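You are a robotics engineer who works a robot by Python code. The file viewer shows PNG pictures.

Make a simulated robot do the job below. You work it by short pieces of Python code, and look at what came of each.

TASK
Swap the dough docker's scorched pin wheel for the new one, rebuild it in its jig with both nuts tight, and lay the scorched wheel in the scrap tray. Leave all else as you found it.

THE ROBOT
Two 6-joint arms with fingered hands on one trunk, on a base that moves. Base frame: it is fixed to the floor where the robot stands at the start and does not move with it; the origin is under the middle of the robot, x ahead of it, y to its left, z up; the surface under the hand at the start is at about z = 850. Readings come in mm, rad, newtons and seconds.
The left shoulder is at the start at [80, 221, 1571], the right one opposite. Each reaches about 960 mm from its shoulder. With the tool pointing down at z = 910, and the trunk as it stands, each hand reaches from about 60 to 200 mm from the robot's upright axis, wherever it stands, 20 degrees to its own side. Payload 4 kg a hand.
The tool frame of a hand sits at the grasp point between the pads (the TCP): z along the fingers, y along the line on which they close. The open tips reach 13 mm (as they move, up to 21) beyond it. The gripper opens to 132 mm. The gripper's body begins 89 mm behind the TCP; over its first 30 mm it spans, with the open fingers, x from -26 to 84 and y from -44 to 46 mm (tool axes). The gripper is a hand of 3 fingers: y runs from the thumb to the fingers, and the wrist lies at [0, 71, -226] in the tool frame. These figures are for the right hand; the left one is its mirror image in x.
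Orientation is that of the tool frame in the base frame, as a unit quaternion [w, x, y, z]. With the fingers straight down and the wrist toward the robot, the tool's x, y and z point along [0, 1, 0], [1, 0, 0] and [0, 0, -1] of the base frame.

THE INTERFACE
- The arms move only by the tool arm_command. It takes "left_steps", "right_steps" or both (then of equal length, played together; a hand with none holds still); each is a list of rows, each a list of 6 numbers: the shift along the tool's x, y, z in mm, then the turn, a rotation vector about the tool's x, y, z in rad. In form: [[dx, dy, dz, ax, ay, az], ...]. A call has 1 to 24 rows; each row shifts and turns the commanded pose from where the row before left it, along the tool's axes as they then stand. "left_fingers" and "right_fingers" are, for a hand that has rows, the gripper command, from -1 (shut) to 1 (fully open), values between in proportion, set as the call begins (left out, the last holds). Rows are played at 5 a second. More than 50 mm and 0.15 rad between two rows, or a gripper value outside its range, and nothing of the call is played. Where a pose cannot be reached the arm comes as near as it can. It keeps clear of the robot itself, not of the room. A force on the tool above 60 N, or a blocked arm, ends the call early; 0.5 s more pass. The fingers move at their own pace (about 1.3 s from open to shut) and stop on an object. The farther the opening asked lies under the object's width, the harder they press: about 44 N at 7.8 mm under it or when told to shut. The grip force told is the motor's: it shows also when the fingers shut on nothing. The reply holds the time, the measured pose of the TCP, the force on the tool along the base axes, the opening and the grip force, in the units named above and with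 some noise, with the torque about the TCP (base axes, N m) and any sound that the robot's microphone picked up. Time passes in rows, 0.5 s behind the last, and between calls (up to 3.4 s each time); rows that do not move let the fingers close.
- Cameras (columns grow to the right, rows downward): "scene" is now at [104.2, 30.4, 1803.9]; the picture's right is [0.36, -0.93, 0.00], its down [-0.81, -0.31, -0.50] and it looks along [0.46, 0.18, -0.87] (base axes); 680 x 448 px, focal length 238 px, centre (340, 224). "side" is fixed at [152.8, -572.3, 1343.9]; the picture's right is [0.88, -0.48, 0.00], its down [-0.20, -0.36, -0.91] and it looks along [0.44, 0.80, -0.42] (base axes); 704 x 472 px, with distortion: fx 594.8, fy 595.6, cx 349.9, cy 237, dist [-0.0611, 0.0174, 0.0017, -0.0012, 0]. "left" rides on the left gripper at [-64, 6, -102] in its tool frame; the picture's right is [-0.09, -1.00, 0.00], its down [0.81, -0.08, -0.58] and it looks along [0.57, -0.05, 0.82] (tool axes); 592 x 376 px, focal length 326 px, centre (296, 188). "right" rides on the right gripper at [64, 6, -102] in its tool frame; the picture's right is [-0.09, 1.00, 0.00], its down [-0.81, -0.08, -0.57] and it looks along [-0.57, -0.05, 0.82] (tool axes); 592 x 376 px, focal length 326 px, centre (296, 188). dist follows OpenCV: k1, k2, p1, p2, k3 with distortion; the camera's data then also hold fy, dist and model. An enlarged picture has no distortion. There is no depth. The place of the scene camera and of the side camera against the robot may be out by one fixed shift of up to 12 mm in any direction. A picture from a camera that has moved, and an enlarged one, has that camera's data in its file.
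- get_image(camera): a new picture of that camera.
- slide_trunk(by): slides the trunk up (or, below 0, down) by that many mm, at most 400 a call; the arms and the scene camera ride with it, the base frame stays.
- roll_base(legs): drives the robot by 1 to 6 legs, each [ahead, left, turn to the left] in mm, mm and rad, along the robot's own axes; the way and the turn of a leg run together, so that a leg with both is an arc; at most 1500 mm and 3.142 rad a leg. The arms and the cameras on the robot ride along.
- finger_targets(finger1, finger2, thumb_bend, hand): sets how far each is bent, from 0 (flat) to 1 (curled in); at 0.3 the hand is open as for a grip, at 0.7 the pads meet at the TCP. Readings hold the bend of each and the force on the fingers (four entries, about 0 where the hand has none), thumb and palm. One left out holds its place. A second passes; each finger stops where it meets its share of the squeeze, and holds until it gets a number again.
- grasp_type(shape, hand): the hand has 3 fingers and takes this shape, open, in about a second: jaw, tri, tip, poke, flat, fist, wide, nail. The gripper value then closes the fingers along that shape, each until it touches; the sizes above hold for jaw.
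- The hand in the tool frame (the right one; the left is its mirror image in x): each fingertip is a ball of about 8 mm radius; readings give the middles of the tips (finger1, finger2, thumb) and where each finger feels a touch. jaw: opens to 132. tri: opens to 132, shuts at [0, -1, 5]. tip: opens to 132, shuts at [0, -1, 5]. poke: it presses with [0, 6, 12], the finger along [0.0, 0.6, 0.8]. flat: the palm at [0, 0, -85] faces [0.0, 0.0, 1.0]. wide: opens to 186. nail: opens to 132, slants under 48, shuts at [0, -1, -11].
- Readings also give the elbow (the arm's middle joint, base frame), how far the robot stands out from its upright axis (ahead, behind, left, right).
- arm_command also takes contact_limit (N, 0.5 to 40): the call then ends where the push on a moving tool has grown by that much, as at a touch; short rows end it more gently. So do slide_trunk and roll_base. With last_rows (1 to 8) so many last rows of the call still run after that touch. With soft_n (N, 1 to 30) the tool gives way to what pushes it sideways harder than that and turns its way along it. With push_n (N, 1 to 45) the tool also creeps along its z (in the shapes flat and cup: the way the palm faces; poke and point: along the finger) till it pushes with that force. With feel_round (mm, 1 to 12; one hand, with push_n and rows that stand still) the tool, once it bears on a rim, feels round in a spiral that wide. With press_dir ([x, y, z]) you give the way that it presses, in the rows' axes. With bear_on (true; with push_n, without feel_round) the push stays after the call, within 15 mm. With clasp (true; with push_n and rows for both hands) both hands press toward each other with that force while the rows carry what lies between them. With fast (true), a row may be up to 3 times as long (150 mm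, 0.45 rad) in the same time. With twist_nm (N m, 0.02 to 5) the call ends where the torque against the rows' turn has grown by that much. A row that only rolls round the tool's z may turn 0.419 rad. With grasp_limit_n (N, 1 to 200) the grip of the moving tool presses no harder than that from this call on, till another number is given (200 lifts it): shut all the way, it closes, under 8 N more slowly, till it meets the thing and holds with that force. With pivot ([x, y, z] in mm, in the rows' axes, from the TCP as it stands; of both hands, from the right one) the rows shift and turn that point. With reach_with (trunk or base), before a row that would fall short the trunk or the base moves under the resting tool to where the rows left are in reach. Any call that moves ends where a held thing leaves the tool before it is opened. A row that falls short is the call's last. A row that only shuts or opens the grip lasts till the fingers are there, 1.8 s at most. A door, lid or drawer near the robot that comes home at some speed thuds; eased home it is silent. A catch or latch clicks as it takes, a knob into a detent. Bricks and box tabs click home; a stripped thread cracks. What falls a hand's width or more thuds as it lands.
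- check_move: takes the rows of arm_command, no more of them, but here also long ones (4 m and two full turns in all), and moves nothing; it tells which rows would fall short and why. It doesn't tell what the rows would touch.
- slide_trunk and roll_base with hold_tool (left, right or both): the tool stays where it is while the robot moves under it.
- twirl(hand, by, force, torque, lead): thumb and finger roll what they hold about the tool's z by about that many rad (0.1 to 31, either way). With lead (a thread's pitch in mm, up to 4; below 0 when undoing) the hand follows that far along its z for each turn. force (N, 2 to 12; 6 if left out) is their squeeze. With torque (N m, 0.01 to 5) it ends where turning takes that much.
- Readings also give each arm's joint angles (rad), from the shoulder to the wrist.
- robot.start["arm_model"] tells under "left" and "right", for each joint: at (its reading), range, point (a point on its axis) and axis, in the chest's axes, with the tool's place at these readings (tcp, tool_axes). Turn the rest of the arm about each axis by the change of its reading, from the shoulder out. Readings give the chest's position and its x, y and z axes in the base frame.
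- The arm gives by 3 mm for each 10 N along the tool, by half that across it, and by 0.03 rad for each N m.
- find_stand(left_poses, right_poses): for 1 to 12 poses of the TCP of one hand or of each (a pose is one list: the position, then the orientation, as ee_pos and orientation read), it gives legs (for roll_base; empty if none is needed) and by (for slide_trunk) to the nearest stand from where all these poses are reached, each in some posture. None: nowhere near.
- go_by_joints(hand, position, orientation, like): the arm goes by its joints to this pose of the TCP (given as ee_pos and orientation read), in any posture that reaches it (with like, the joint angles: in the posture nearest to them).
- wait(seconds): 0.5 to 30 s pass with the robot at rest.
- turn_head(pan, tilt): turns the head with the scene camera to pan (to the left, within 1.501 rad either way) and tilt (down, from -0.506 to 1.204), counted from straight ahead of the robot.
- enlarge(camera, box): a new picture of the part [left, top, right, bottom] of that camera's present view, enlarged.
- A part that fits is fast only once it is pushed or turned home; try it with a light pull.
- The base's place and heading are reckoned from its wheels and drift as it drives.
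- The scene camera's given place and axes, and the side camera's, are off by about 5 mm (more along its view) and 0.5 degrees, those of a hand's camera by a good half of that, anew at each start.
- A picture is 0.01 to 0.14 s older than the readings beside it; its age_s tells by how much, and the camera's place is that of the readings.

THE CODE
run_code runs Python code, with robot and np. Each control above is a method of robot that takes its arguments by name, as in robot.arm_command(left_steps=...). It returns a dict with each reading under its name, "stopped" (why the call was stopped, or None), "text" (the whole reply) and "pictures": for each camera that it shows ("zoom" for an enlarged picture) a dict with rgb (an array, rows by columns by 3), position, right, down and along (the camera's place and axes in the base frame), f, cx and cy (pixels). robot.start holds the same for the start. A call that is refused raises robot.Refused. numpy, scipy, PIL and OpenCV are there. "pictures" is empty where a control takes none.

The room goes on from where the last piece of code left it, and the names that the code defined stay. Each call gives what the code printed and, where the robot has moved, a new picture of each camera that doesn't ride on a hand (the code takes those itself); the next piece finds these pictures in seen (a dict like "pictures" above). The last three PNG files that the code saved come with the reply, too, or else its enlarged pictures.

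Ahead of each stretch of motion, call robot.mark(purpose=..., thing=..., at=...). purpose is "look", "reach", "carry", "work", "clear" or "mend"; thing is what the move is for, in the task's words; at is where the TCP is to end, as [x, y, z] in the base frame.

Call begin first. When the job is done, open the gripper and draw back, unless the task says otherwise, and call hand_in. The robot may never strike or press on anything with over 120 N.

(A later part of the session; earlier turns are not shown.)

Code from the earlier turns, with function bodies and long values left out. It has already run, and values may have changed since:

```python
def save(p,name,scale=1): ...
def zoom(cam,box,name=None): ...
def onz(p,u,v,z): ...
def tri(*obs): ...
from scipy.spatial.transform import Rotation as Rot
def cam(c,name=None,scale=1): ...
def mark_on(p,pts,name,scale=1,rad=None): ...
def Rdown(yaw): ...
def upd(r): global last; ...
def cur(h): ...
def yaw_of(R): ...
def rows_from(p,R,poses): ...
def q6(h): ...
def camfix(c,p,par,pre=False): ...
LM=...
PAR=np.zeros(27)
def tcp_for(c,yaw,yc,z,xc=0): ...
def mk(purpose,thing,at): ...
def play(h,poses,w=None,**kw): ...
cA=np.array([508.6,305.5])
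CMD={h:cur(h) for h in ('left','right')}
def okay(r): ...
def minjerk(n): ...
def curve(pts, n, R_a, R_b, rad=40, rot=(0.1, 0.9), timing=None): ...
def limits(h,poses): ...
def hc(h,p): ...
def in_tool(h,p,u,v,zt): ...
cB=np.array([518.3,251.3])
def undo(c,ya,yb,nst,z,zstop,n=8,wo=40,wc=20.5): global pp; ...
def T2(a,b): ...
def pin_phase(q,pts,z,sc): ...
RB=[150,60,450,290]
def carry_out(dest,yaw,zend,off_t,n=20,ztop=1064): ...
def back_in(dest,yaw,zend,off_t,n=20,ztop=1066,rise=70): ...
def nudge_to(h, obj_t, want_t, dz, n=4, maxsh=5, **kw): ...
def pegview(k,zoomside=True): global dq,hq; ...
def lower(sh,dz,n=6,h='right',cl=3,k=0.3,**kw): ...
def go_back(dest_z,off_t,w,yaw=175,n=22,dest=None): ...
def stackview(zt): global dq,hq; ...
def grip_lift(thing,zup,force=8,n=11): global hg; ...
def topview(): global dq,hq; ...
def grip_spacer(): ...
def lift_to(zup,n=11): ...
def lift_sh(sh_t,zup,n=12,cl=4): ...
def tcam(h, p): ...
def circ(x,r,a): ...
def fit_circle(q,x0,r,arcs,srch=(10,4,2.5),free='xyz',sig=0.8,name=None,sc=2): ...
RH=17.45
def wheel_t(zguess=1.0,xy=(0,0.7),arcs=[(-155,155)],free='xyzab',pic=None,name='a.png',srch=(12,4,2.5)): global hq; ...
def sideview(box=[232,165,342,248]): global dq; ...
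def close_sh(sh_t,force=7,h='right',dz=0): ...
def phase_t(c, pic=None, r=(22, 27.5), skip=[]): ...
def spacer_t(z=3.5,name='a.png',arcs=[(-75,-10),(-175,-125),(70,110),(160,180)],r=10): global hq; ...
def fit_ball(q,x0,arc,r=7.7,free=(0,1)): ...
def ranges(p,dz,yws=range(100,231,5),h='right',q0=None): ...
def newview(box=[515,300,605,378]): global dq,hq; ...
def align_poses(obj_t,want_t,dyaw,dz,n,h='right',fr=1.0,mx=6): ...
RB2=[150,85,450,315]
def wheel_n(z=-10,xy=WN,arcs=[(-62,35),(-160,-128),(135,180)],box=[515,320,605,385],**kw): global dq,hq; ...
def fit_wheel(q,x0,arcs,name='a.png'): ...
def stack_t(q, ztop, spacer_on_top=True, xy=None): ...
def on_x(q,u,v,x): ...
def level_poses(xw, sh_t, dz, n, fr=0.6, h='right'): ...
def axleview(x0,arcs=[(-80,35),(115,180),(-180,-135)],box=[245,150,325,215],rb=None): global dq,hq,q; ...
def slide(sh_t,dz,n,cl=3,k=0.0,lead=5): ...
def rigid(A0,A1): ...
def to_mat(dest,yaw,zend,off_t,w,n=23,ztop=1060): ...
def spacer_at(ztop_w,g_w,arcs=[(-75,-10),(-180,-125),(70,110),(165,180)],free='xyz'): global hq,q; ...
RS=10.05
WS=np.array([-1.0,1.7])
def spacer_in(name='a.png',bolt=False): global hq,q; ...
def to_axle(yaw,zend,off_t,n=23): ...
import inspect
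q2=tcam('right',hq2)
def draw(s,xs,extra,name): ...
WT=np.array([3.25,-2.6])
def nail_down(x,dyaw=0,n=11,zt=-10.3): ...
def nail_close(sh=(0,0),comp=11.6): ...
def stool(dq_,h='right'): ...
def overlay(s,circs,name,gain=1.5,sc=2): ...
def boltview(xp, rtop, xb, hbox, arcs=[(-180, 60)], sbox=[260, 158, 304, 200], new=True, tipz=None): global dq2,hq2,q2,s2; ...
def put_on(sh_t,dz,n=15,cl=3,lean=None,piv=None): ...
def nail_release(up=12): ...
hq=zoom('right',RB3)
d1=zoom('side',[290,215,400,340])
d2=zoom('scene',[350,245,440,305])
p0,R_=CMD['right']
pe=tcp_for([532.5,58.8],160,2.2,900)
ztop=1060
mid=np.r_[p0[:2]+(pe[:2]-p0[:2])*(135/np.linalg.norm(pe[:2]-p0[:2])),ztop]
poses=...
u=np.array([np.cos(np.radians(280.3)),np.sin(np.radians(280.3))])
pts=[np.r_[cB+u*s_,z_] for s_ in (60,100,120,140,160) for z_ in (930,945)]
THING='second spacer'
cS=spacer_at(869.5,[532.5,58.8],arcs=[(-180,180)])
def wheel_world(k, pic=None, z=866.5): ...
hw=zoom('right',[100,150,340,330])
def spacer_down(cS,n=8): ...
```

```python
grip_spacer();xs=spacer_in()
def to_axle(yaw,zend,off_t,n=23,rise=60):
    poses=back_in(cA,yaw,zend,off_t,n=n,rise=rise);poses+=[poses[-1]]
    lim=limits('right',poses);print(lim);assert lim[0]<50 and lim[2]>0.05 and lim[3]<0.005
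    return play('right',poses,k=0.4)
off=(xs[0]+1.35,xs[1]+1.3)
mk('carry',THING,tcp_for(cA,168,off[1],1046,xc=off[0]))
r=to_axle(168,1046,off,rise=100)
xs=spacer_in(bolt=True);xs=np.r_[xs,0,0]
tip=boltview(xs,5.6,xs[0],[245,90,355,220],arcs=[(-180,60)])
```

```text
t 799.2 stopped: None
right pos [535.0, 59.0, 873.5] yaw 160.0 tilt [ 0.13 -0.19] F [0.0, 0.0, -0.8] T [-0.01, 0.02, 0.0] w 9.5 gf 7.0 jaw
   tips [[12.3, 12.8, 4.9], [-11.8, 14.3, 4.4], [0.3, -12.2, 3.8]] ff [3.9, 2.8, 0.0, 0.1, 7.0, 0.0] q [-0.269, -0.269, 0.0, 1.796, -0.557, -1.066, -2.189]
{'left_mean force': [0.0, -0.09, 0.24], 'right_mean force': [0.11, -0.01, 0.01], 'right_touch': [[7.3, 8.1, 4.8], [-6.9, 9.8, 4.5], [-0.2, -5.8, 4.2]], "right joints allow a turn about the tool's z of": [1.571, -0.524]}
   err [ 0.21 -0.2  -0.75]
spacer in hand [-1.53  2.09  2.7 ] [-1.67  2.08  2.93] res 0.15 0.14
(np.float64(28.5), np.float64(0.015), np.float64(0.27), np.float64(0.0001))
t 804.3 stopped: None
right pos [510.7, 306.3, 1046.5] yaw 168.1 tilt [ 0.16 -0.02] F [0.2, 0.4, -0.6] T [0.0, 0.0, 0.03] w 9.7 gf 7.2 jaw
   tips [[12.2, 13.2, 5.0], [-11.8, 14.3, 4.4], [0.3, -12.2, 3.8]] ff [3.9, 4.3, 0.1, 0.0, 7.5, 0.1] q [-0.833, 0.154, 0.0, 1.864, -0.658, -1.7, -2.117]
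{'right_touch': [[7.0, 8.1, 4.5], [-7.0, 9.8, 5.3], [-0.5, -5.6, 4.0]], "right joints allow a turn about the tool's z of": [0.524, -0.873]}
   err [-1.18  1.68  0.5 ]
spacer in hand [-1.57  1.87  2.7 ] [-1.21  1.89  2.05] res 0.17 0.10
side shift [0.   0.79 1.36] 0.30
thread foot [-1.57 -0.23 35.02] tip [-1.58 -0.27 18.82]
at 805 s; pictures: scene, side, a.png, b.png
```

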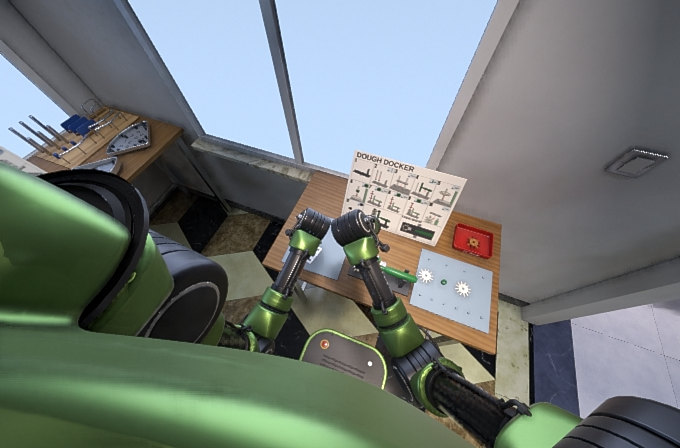

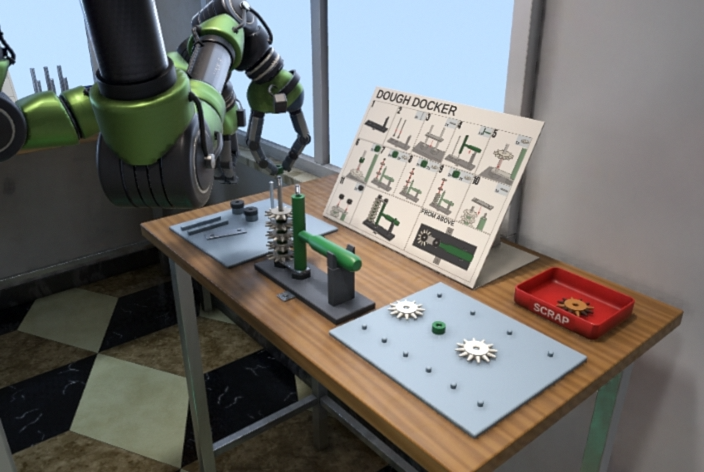

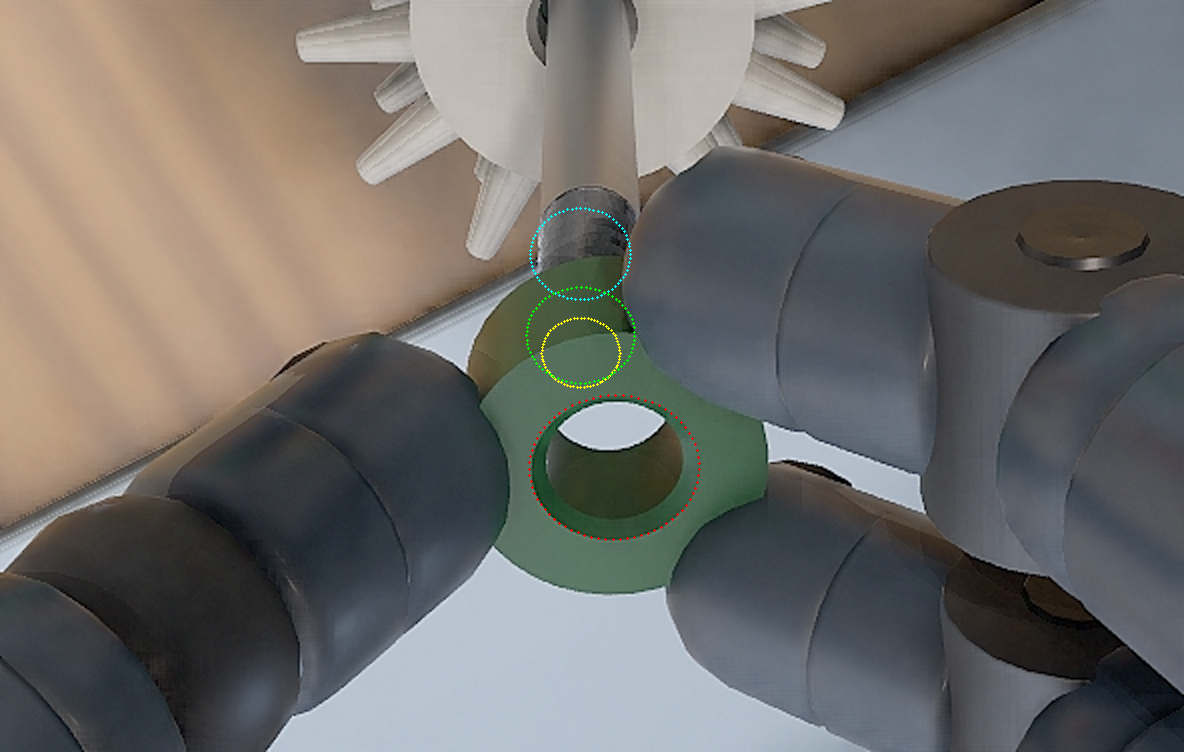

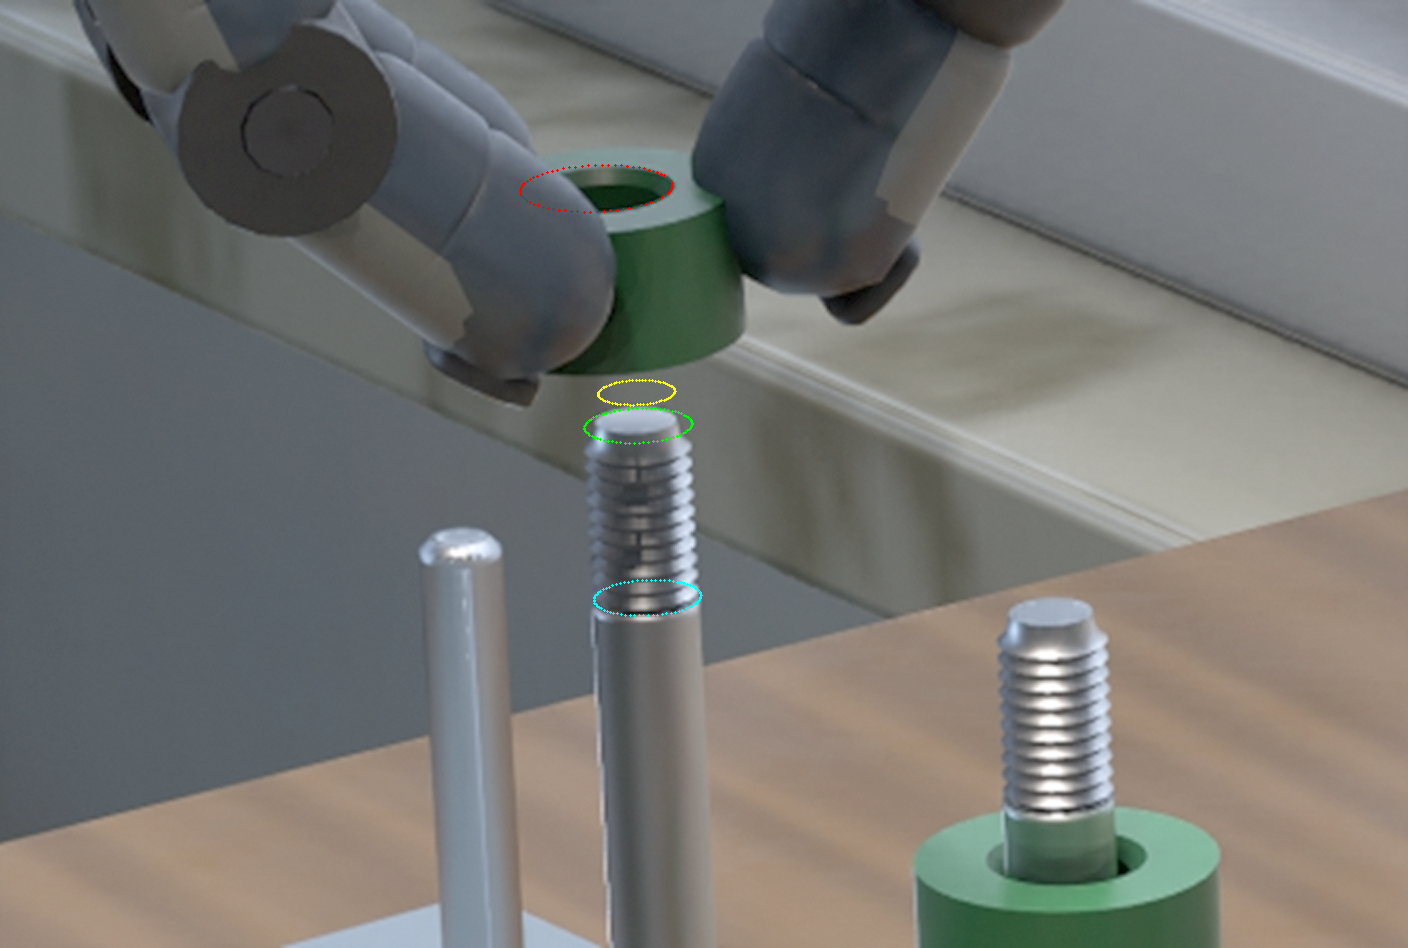

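```python
src=inspect.getsource(boltview).replace('16.2','13.9').replace('tip+2.6*dn','tip+2.2*dn');exec(src)
xt,e=fit_circle(q2,xs,RS,[(-60,-5),(-180,-125),(75,108),(160,180)],free='xyzab',srch=(5,3));print(xt,np.degrees(xt[3:]),e)
tip=boltview(xt,5.6,1.0,None,new=False)
```

```text
[-1.29  1.92  2.2   0.02 -0.01] [ 1.07 -0.5 ] 0.05304942767314984
side shift [0.   0.8  1.93] 0.33
thread foot [ 1.    0.21 33.53] tip [ 1.    0.17 19.63]
at 805 s; pictures: a.png, b.png
```

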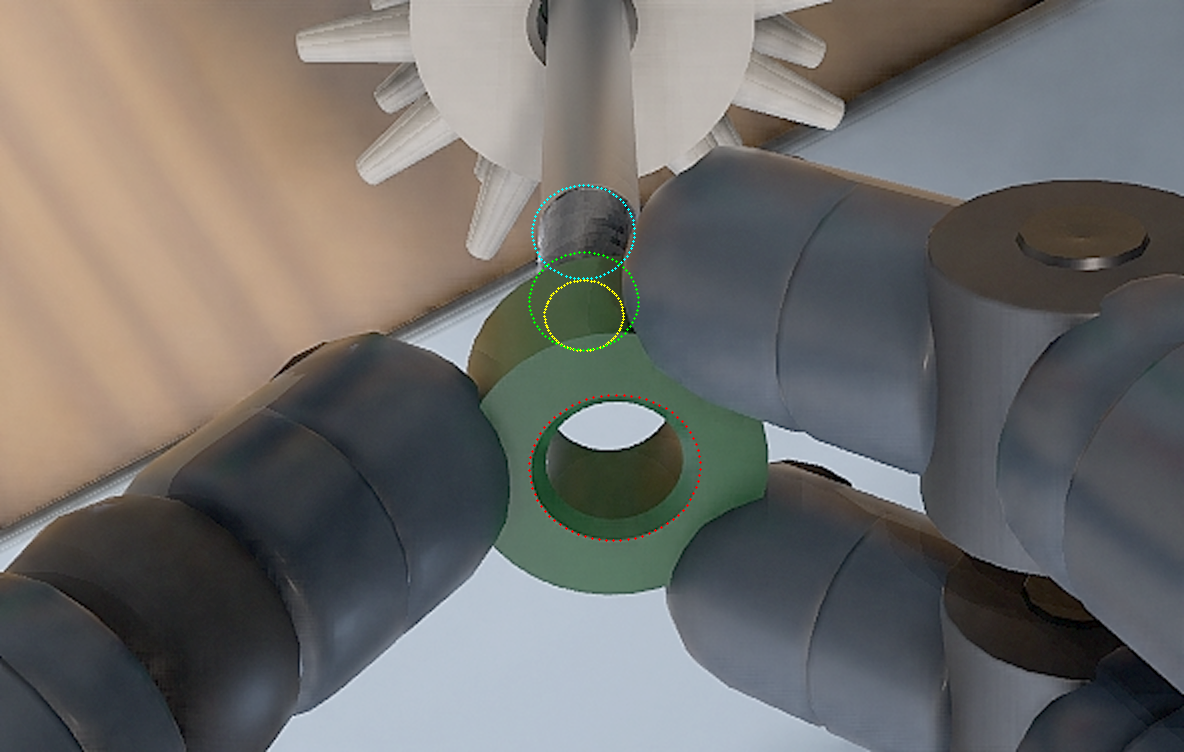

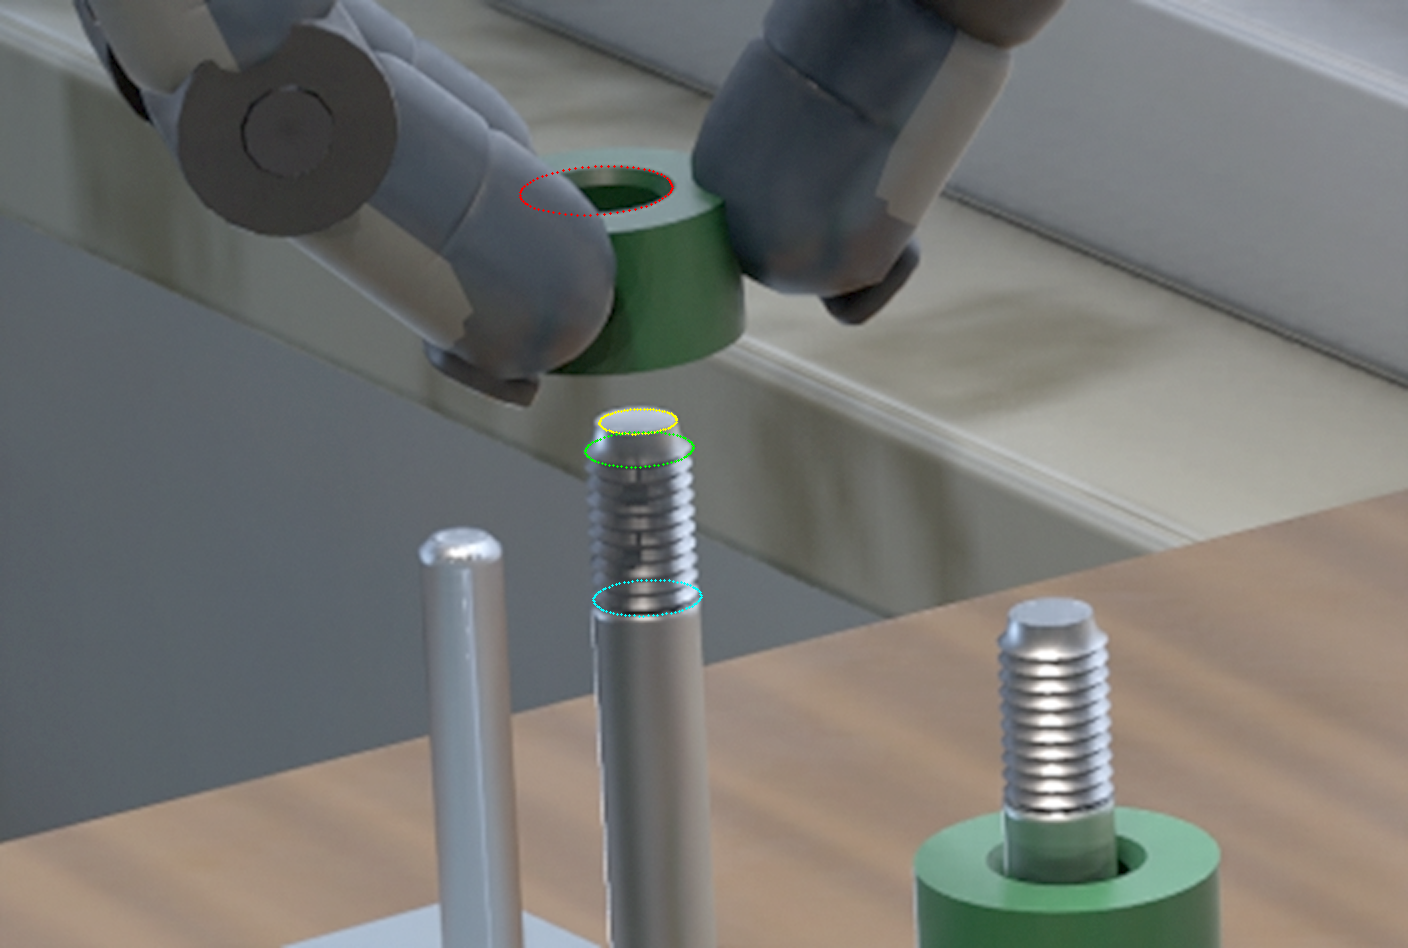

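```python
mk('carry',THING,CMD['right'][0]+[1,-2,-65])
r=put_on((2.15,-1.35),-65,n=16)
hq=zoom('right',RB);save(hq,'a.png',2);sideview([240,175,330,250])
```

```text
t 809.1 stopped: None
right pos [511.6, 302.4, 982.1] yaw 168.1 tilt [ 0.16 -0.02] F [-0.4, 0.5, 0.4] T [-0.02, 0.02, -0.02] w 9.7 gf 7.0 jaw
   tips [[12.2, 13.2, 5.0], [-11.8, 14.3, 4.4], [0.3, -12.2, 3.8]] ff [4.0, 4.4, 0.1, 0.0, 7.3, 0.1] q [-0.827, 0.105, 0.0, 1.73, -0.651, -1.55, -2.007]
{'right_touch': [[6.9, 7.7, 4.8], [-7.3, 10.4, 6.0], [-0.8, -6.9, 3.8]], "right joints allow a turn about the tool's z of": [0.524, -0.873]}
   err [-0.68 -0.51  0.9 ]
at 810 s; pictures: scene, side, a.png, b.png
```

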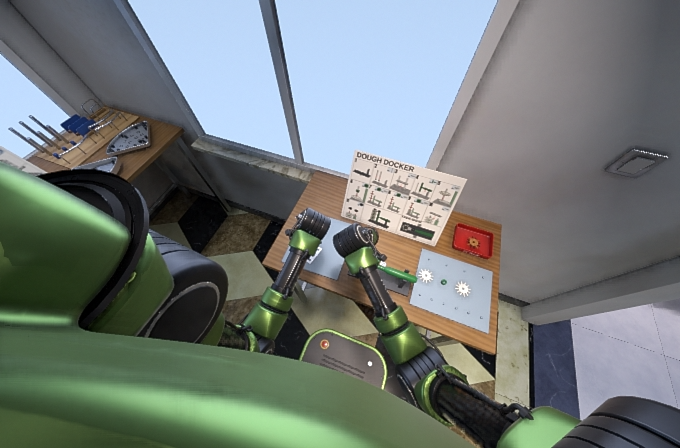

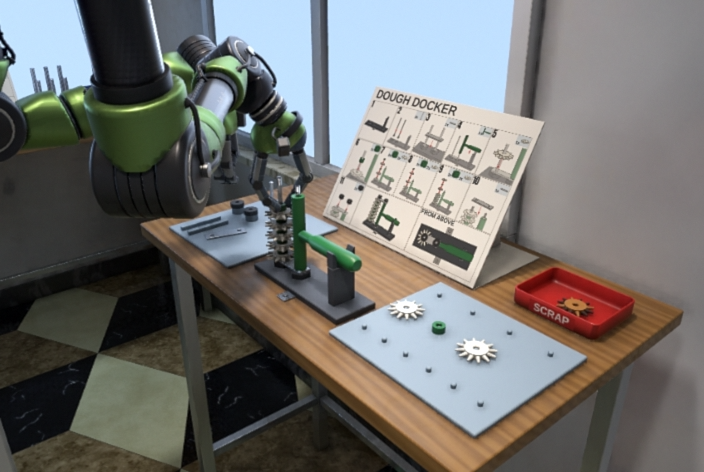

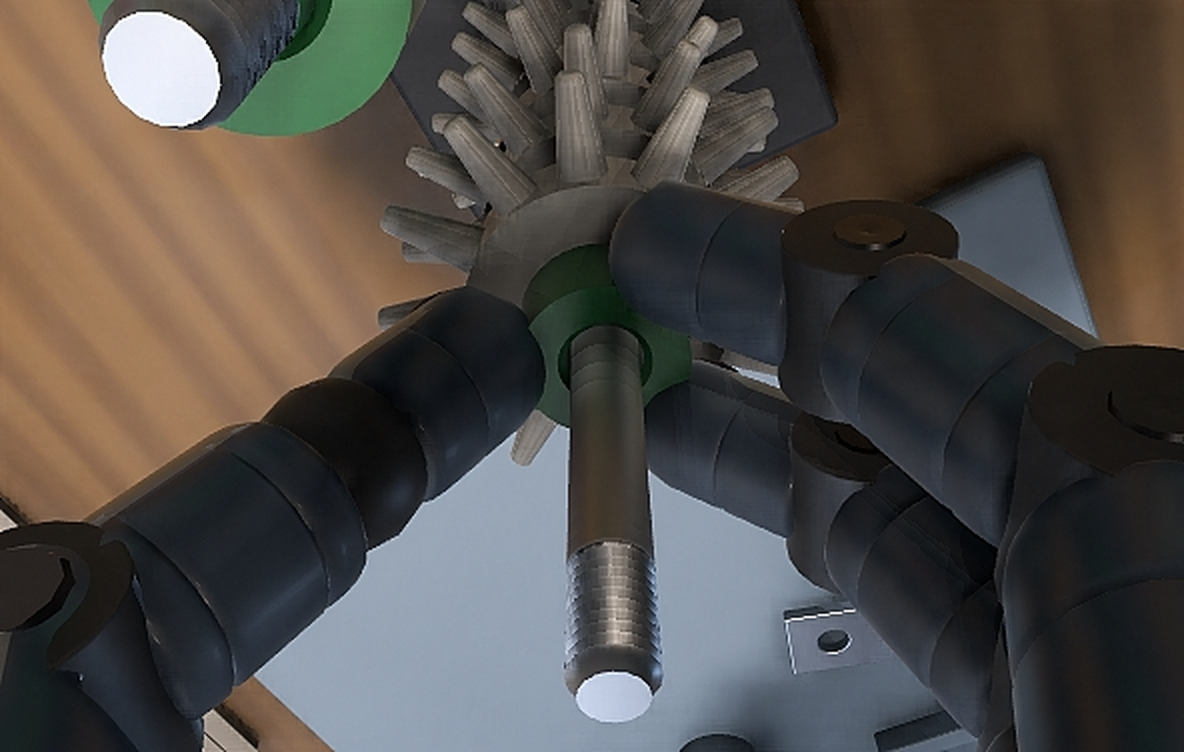

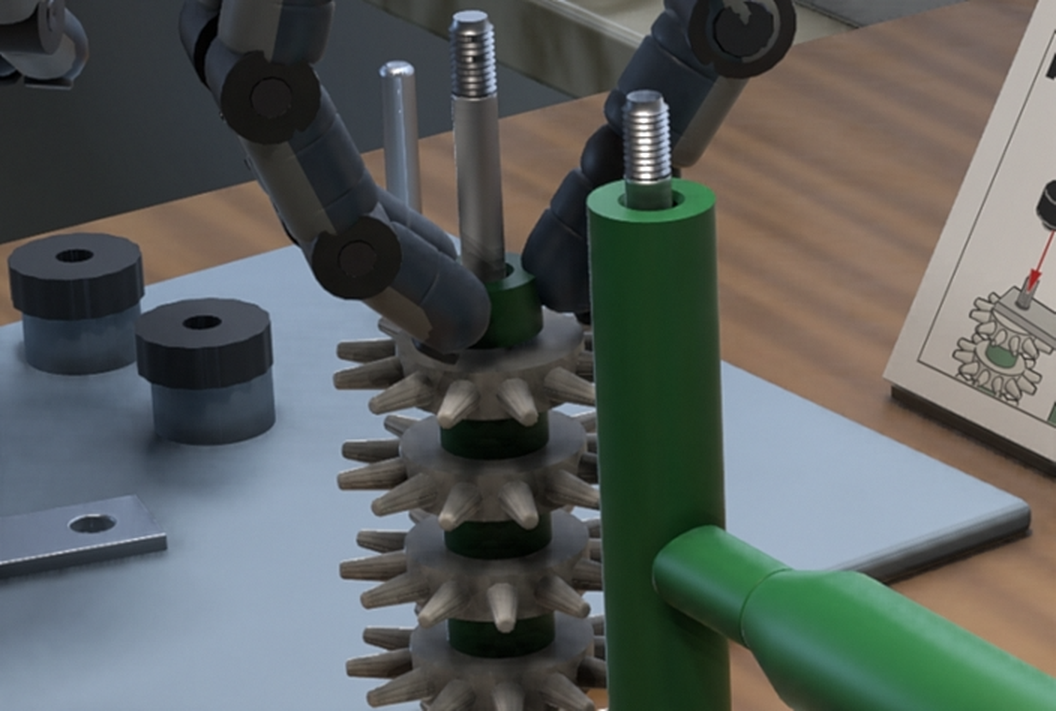

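```python
s1=camfix('side',d1,PAR);s3=camfix('scene',d2,PAR)
for nm,a_,b_ in [('post foot near',(463,519),(580,486)),('base corner',(476,594),(648,574)),('prong R top',(584,182),(676,285)),('prong L top',(455,213),(643,406))]:
    print(nm,tri((s1,a_[0]/1.5,a_[1]/1.5),(s3,b_[0]/1.5,b_[1]/1.5)))
for uv in [(433,500),(463,519),(582,473),(476,594),(700,499)]: print(uv,onz(s1,uv[0]/1.5,uv[1]/1.5,862))
print(tri((s1,598/1.5,286/1.5),(s3,757/1.5,392/1.5)))
print(ranges([612,70,857],0,range(80,200,5),q0=[-0.1,0,0,1.5,-0.6,-1.0,-2.1] if False else q6('right')))
```

```text
post foot near (array([518.06, 127.66, 864.07]), [0.4, 0.4])
base corner (array([504.5 ,  95.96, 861.37]), [0.41, 0.41])
prong R top (array([559.81, 134.8 , 953.76]), [0.27, 0.27])
prong L top (array([517.18, 128.68, 957.13]), [0.07, 0.07])
(433, 500) [516.55 143.61 862.  ]
(463, 519) [519.15 130.58 862.  ]
(582, 473) [559.98 136.24 862.  ]
(476, 594) [504.52  95.19 862.  ]
(700, 499) [581.68 107.92 862.  ]
(array([544.55,  98.78, 942.7 ]), [1.11, 1.11])
(80, 185)
at 810 s; pictures: none, as the robot has not moved
```

```python
THING='second pin wheel'
def to_mat(dest,yaw,zend,off_t,w,n=23,ztop=1060,up=85,r3=(90,60),go=True):
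    p0,R_=CMD['right'];pe=tcp_for(dest,yaw,off_t[1],zend,xc=off_t[0])
    mid=np.r_[p0[:2]+(pe[:2]-p0[:2])*(135/np.linalg.norm(pe[:2]-p0[:2])),ztop]
    poses=curve([p0,np.r_[p0[:2],ztop+4],mid,np.r_[pe[:2],zend+up],pe],n,R_,Rdown(yaw),rad=[(min(20,ztop-p0[2]),40),(50,80),r3],rot=(0.27,0.8));poses+=[poses[-1]]
    lim=limits('right',poses);print(lim)
    if not go: return poses
    assert lim[0]<50 and lim[2]>0.05 and lim[3]<0.005
    mk('reach',THING,pe)
    return play('right',poses,w=w,k=0.4)
ps=to_mat([613,67.5],184.3,902,(4.6,-1.9),40,up=125,r3=(60,50),go=False)
print(np.round([p_ for p_,_ in ps[12:]]))
print(robot.check_move(right_steps=[[float(v) for v in r_] for r_ in rows_from(*CMD['right'],ps[:23]+[(ps[-1][0]+[11,0,-47],ps[-1][1]@Rot.from_rotvec([0.02,0,0]).as_matrix())])])['text'])
```

```text
(np.float64(32.1), np.float64(0.039), np.float64(0.11), np.float64(0.0))
[[ 588.  126. 1044.]
 [ 599.  100. 1032.]
 [ 607.   81. 1012.]
 [ 610.   73.  987.]
 [ 611.   72.  964.]
 [ 611.   72.  944.]
 [ 611.   72.  928.]
 [ 611.   72.  916.]
 [ 611.   72.  908.]
 [ 611.   72.  903.]
 [ 611.   72.  902.]
 [ 611.   72.  902.]]
every row is in reach
right fingertips at the last pose, as now bent (base frame): [[611.0, 59.0, 849.0], [607.0, 82.0, 849.0], [635.0, 72.0, 851.0]]
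at 812 s; pictures: scene, side
```

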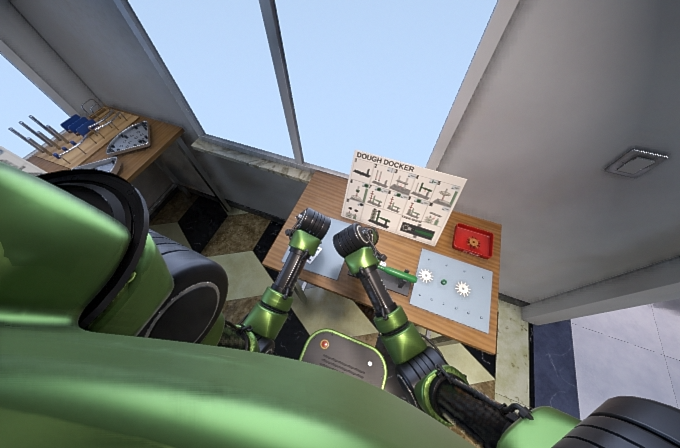

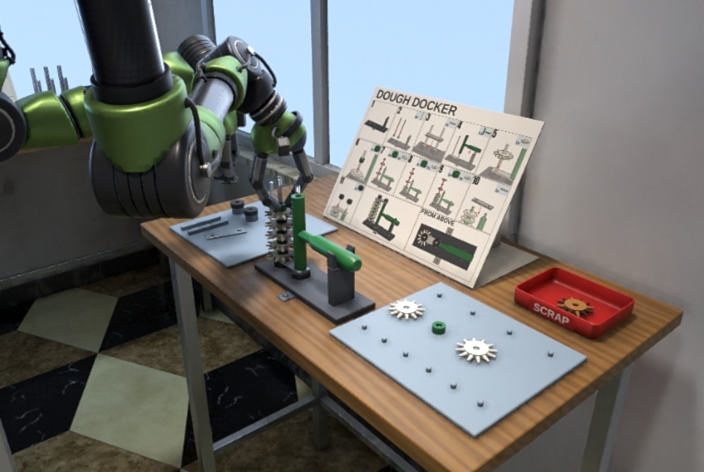

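```python
r=to_mat([613,67.5],184.3,902,(4.6,-1.9),40,up=125,r3=(60,50))
hq=zoom('right',[150,30,450,260]);q=tcam('right',hq)
x=fit_wheel(q,[3.25,-2.7,34.5],[(-100,30),(100,180),(-180,-150)]);print(phase_t(x[:3]))
cam('right','c.png',2);dq=zoom('scene',[380,235,470,295]);save(dq,'b.png',1.5)
```

```text
(np.float64(32.1), np.float64(0.039), np.float64(0.11), np.float64(0.0))
t 816.7 stopped: None
right pos [611.7, 71.2, 902.1] yaw 184.3 tilt [0.23 0.25] F [0.0, 0.7, 0.0] T [-0.01, 0.0, -0.04] w 39.3 gf 0.0 jaw
   tips [[11.7, 28.6, 4.7], [-12.3, 28.3, 5.2], [-0.4, -28.9, 4.2]] ff [0.0, 0.0, 0.0, 0.0, 0.0, 0.0] q [-0.126, -0.119, 0.0, 1.745, -0.178, -0.944, -2.857]
{"right joints allow a turn about the tool's z of": [1.92, 0.0]}
   err [ 0.94 -0.74  0.1 ]
hub top [ 2.67 -2.41 35.75] tilt [-0.13  0.43] res 0.09
(np.float64(6.25), np.float32(3.36))
at 818 s; pictures: scene, side, a.png, c.png, b.png
```

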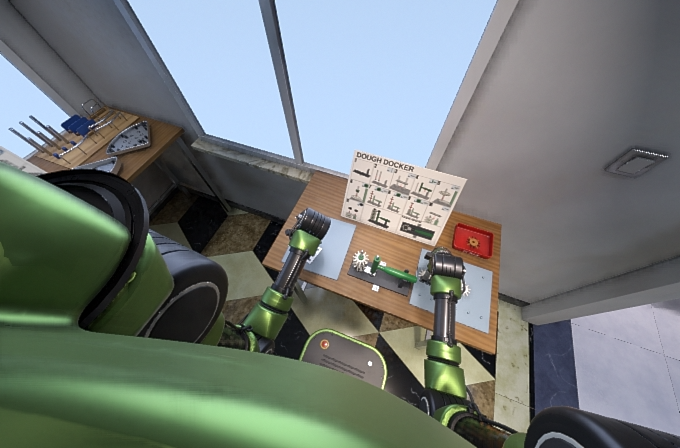

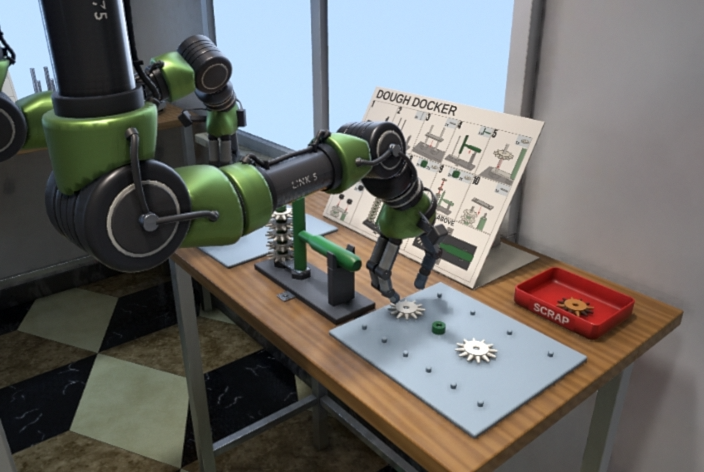

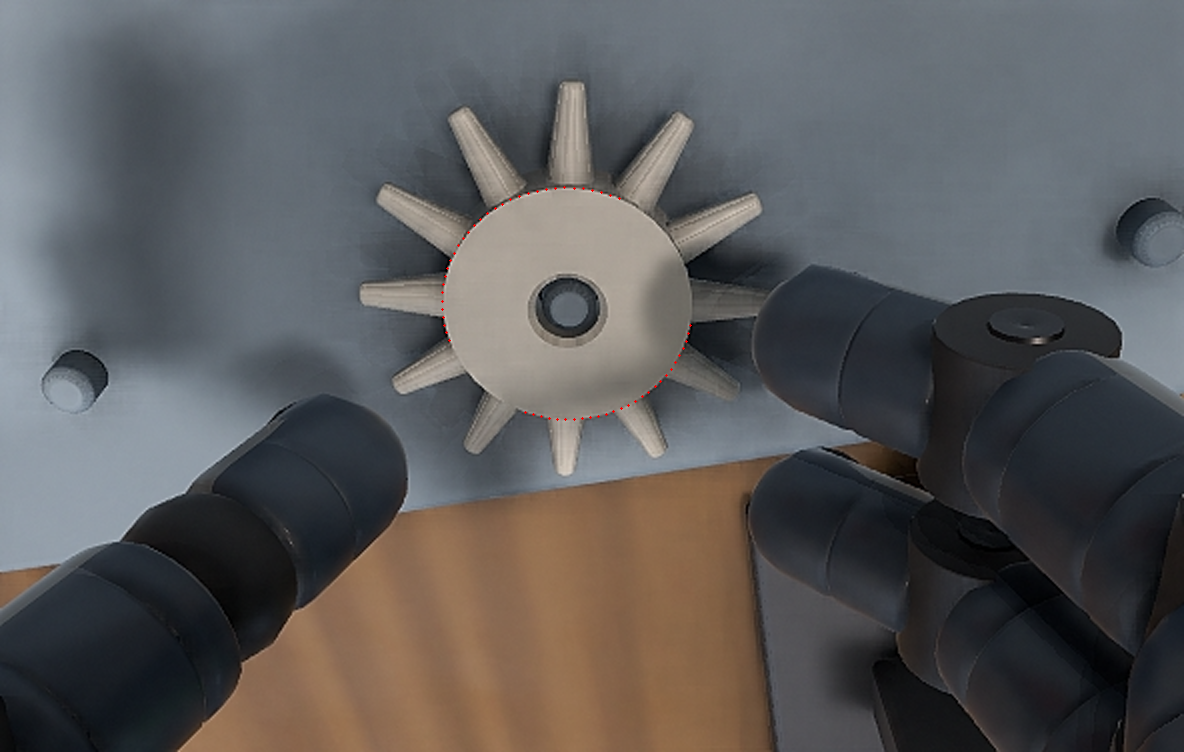

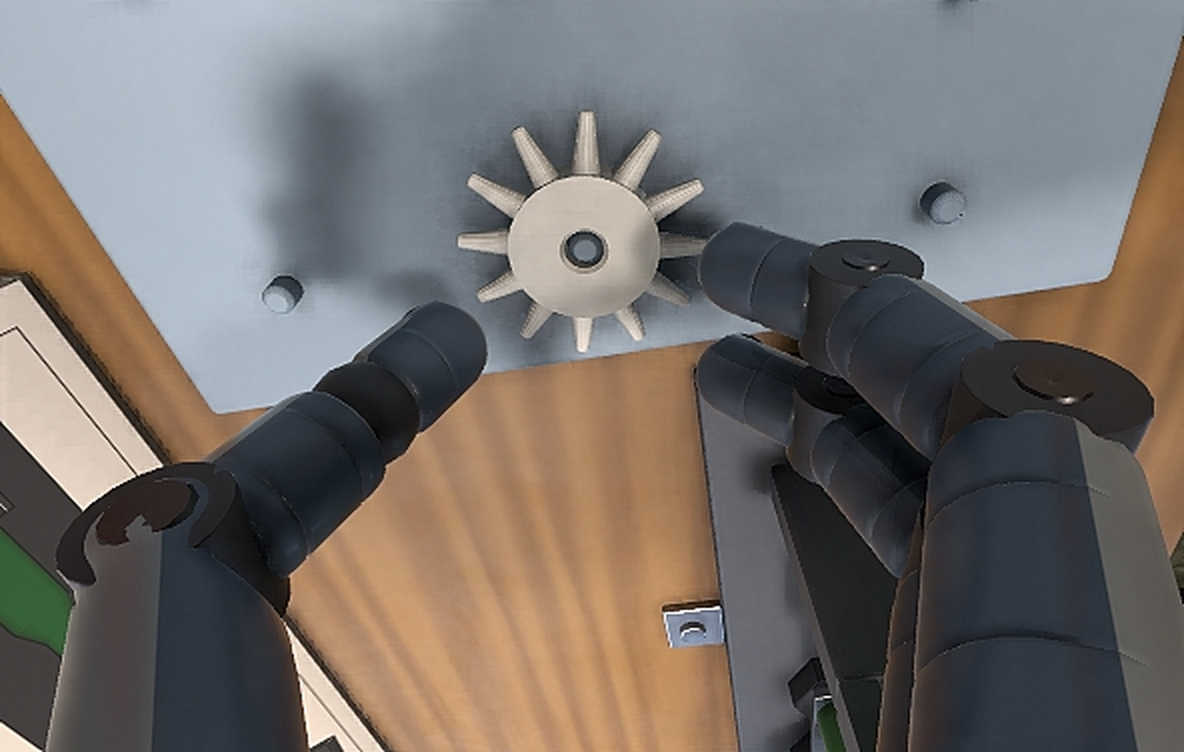

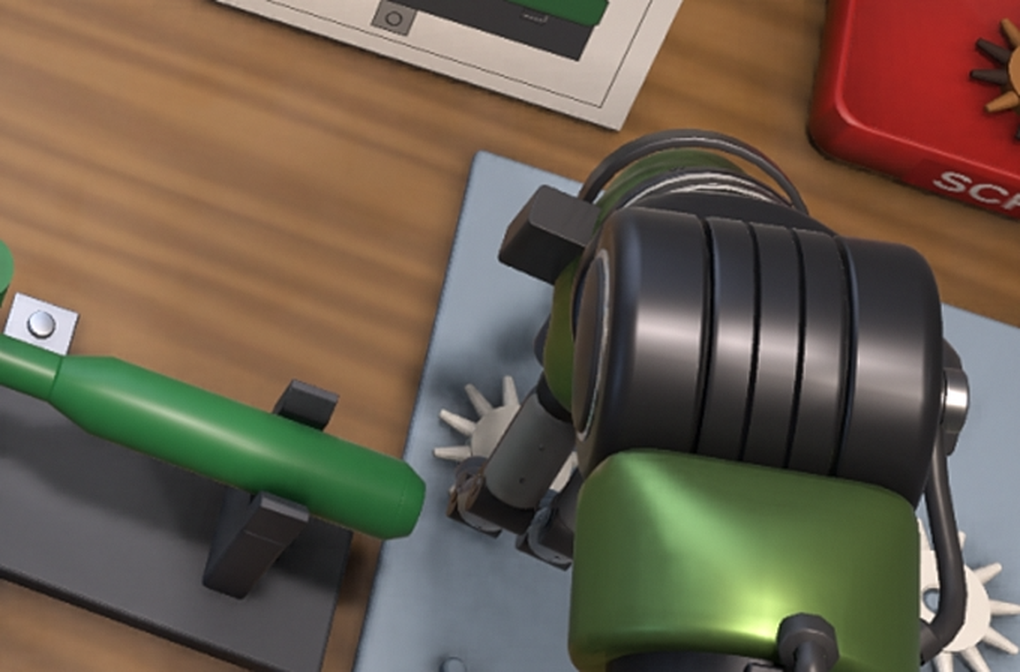

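```python
r=upd(robot.grasp_type(shape='nail',hand='right'));print(r['stopped'],r['right_ft_force'],r['right_finger forces'])
assert np.linalg.norm(r['right_ft_force'])<2
r=nail_down(x,0)
c=wheel_n(-10,WT,box=[365,270,455,335]);print(phase_t(c))
```

```text
None [0.8, 0.4, -0.5] [0.0, 0.1, 0.0, 0.1, 0.0, 0.0]
shift [-0.23  0.57  0.  ] turn 0 dz -46.05022453738954
t 825.6 stopped: None
right pos [611.0, 72.1, 855.9] yaw 184.3 tilt [1.13 0.2 ] F [-1.0, 0.0, 1.5] T [-0.01, 0.02, 0.03] w 48.1 gf 0.1 nail
   tips [[10.9, 32.4, -11.1], [-11.6, 31.8, -11.2], [-0.2, -32.8, -11.5]] ff [1.0, 0.9, 0.0, 0.0, 0.2, 0.0] q [-0.131, -0.113, 0.0, 1.602, -0.211, -0.796, -2.813]
{'right_touch': [[12.4, 27.3, -2.4], [-10.6, 28.3, -1.2], None], "right joints allow a turn about the tool's z of": [2.269, 0.0]}
   err [ 0.09 -0.11 -0.09]
hub top (tool) [  2.88  -3.29 -10.29] | with tilt [  3.08  -3.17 -10.67] [-1.16  0.1 ] res 0.16 0.09
(np.float64(6.75), np.float32(2.66))
at 826 s; pictures: scene, side, a.png, b.png
```

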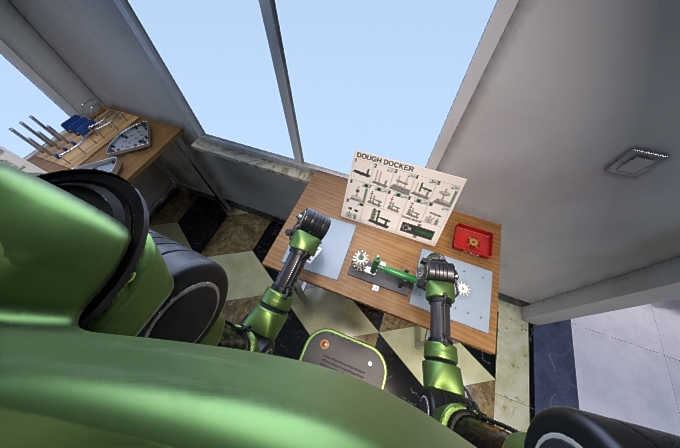

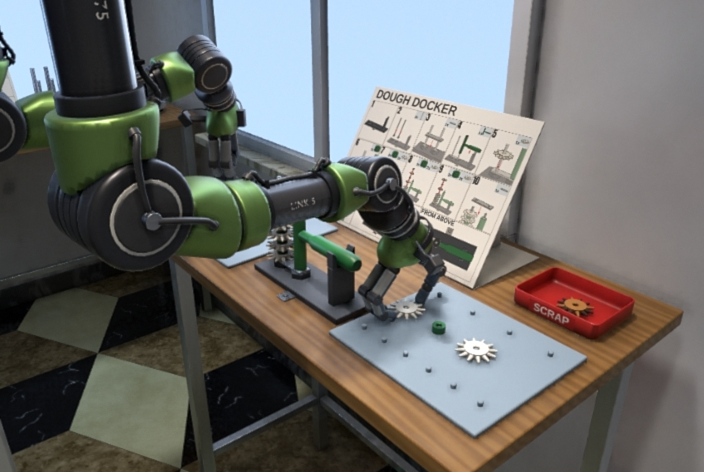

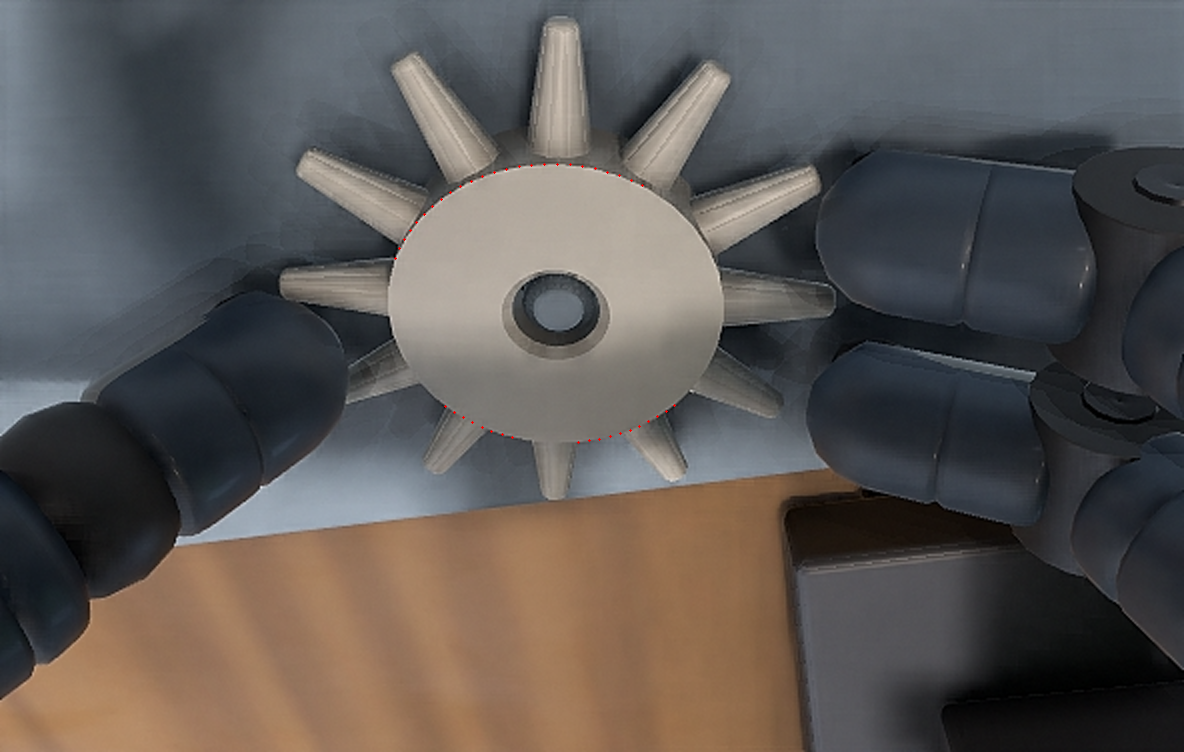

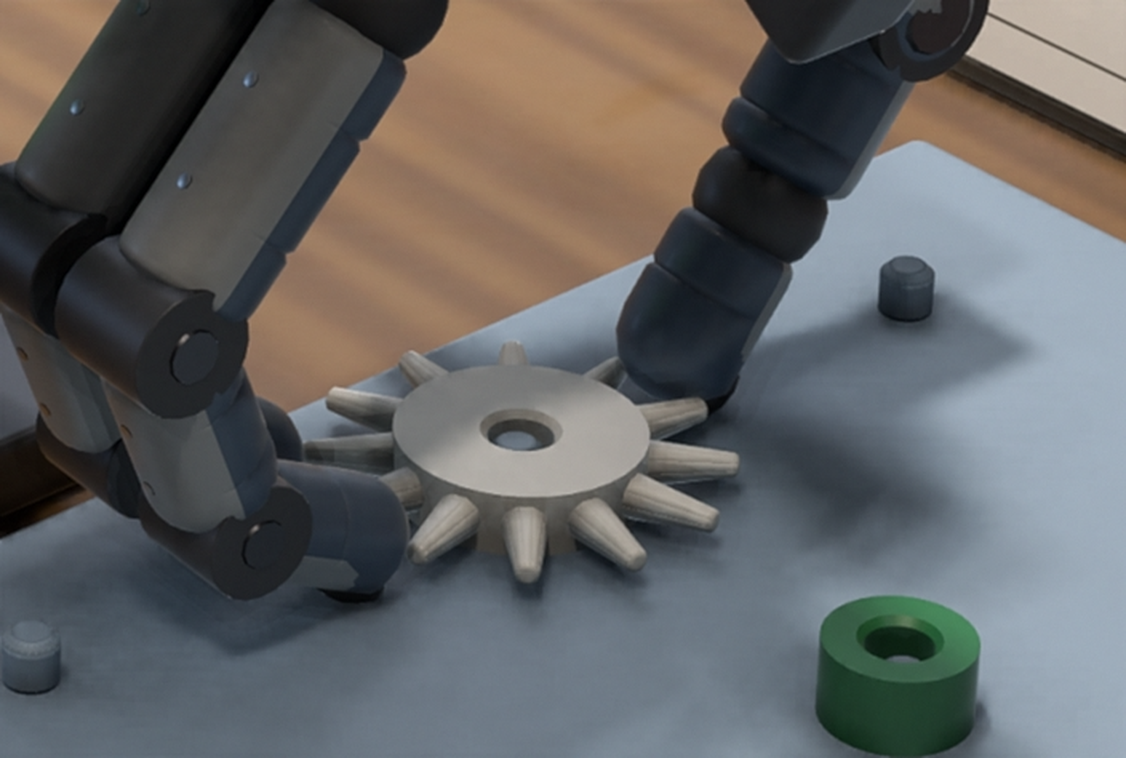

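```python
r=nail_close((-0.2,-0.5),comp=12.0)
hq=zoom('right',RB2);q=tcam('right',hq)
x=fit_wheel(q,[4.2,9.5,-7],[(-80,35),(115,180),(-180,-135)])
dq=zoom('side',[365,270,455,335]);save(dq,'b.png',1.6)
```

```text
t 827.1 stopped: None
right pos [611.2, 72.4, 857.1] yaw 184.3 tilt [1.13 0.2 ] F [-1.3, 0.3, 2.9] T [0.0, 0.01, 0.0] w 48.0 gf 0.0 nail
   tips [[10.9, 32.4, -11.1], [-11.6, 31.8, -11.2], [-0.2, -32.8, -11.5]] ff [1.8, 0.0, 0.1, 0.0, 1.5, 0.0] q [-0.129, -0.11, 0.0, 1.599, -0.211, -0.794, -2.813]
{'right_touch': [[12.7, 28.5, -3.4], None, [2.6, -33.3, -2.0]], "right joints allow a turn about the tool's z of": [2.269, 0.0]}
   err [-0.19 -0.05  1.1 ]
t 830.5 stopped: None
right pos [623.1, 72.7, 860.2] yaw 184.1 tilt [1.04 0.28] F [-2.1, 1.9, 4.5] T [-0.02, 0.16, -0.05] w 26.8 gf 6.9 nail
   tips [[12.3, 36.3, -8.5], [-12.1, 39.0, -9.3], [0.1, -12.3, -10.6]] ff [9.1, 9.4, 0.1, 0.0, 18.7, 0.1] q [-0.122, -0.079, 0.0, 1.58, -0.201, -0.806, -2.827]
{'left_mean force': [0.12, 0.08, 0.16], 'right_mean force': [-1.6, 1.47, 5.59], 'right_touch': [[12.7, 34.1, -3.5], [-10.4, 35.8, -2.7], [-0.5, -12.6, -1.9]], "right joints allow a turn about the tool's z of": [2.269, 0.0]}
   err [-0.12 -0.6   2.86]
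hub top [ 4.36 10.32 -7.09] tilt [-0.12  0.45] res 0.08
at 831 s; pictures: scene, side, a.png, b.png
```

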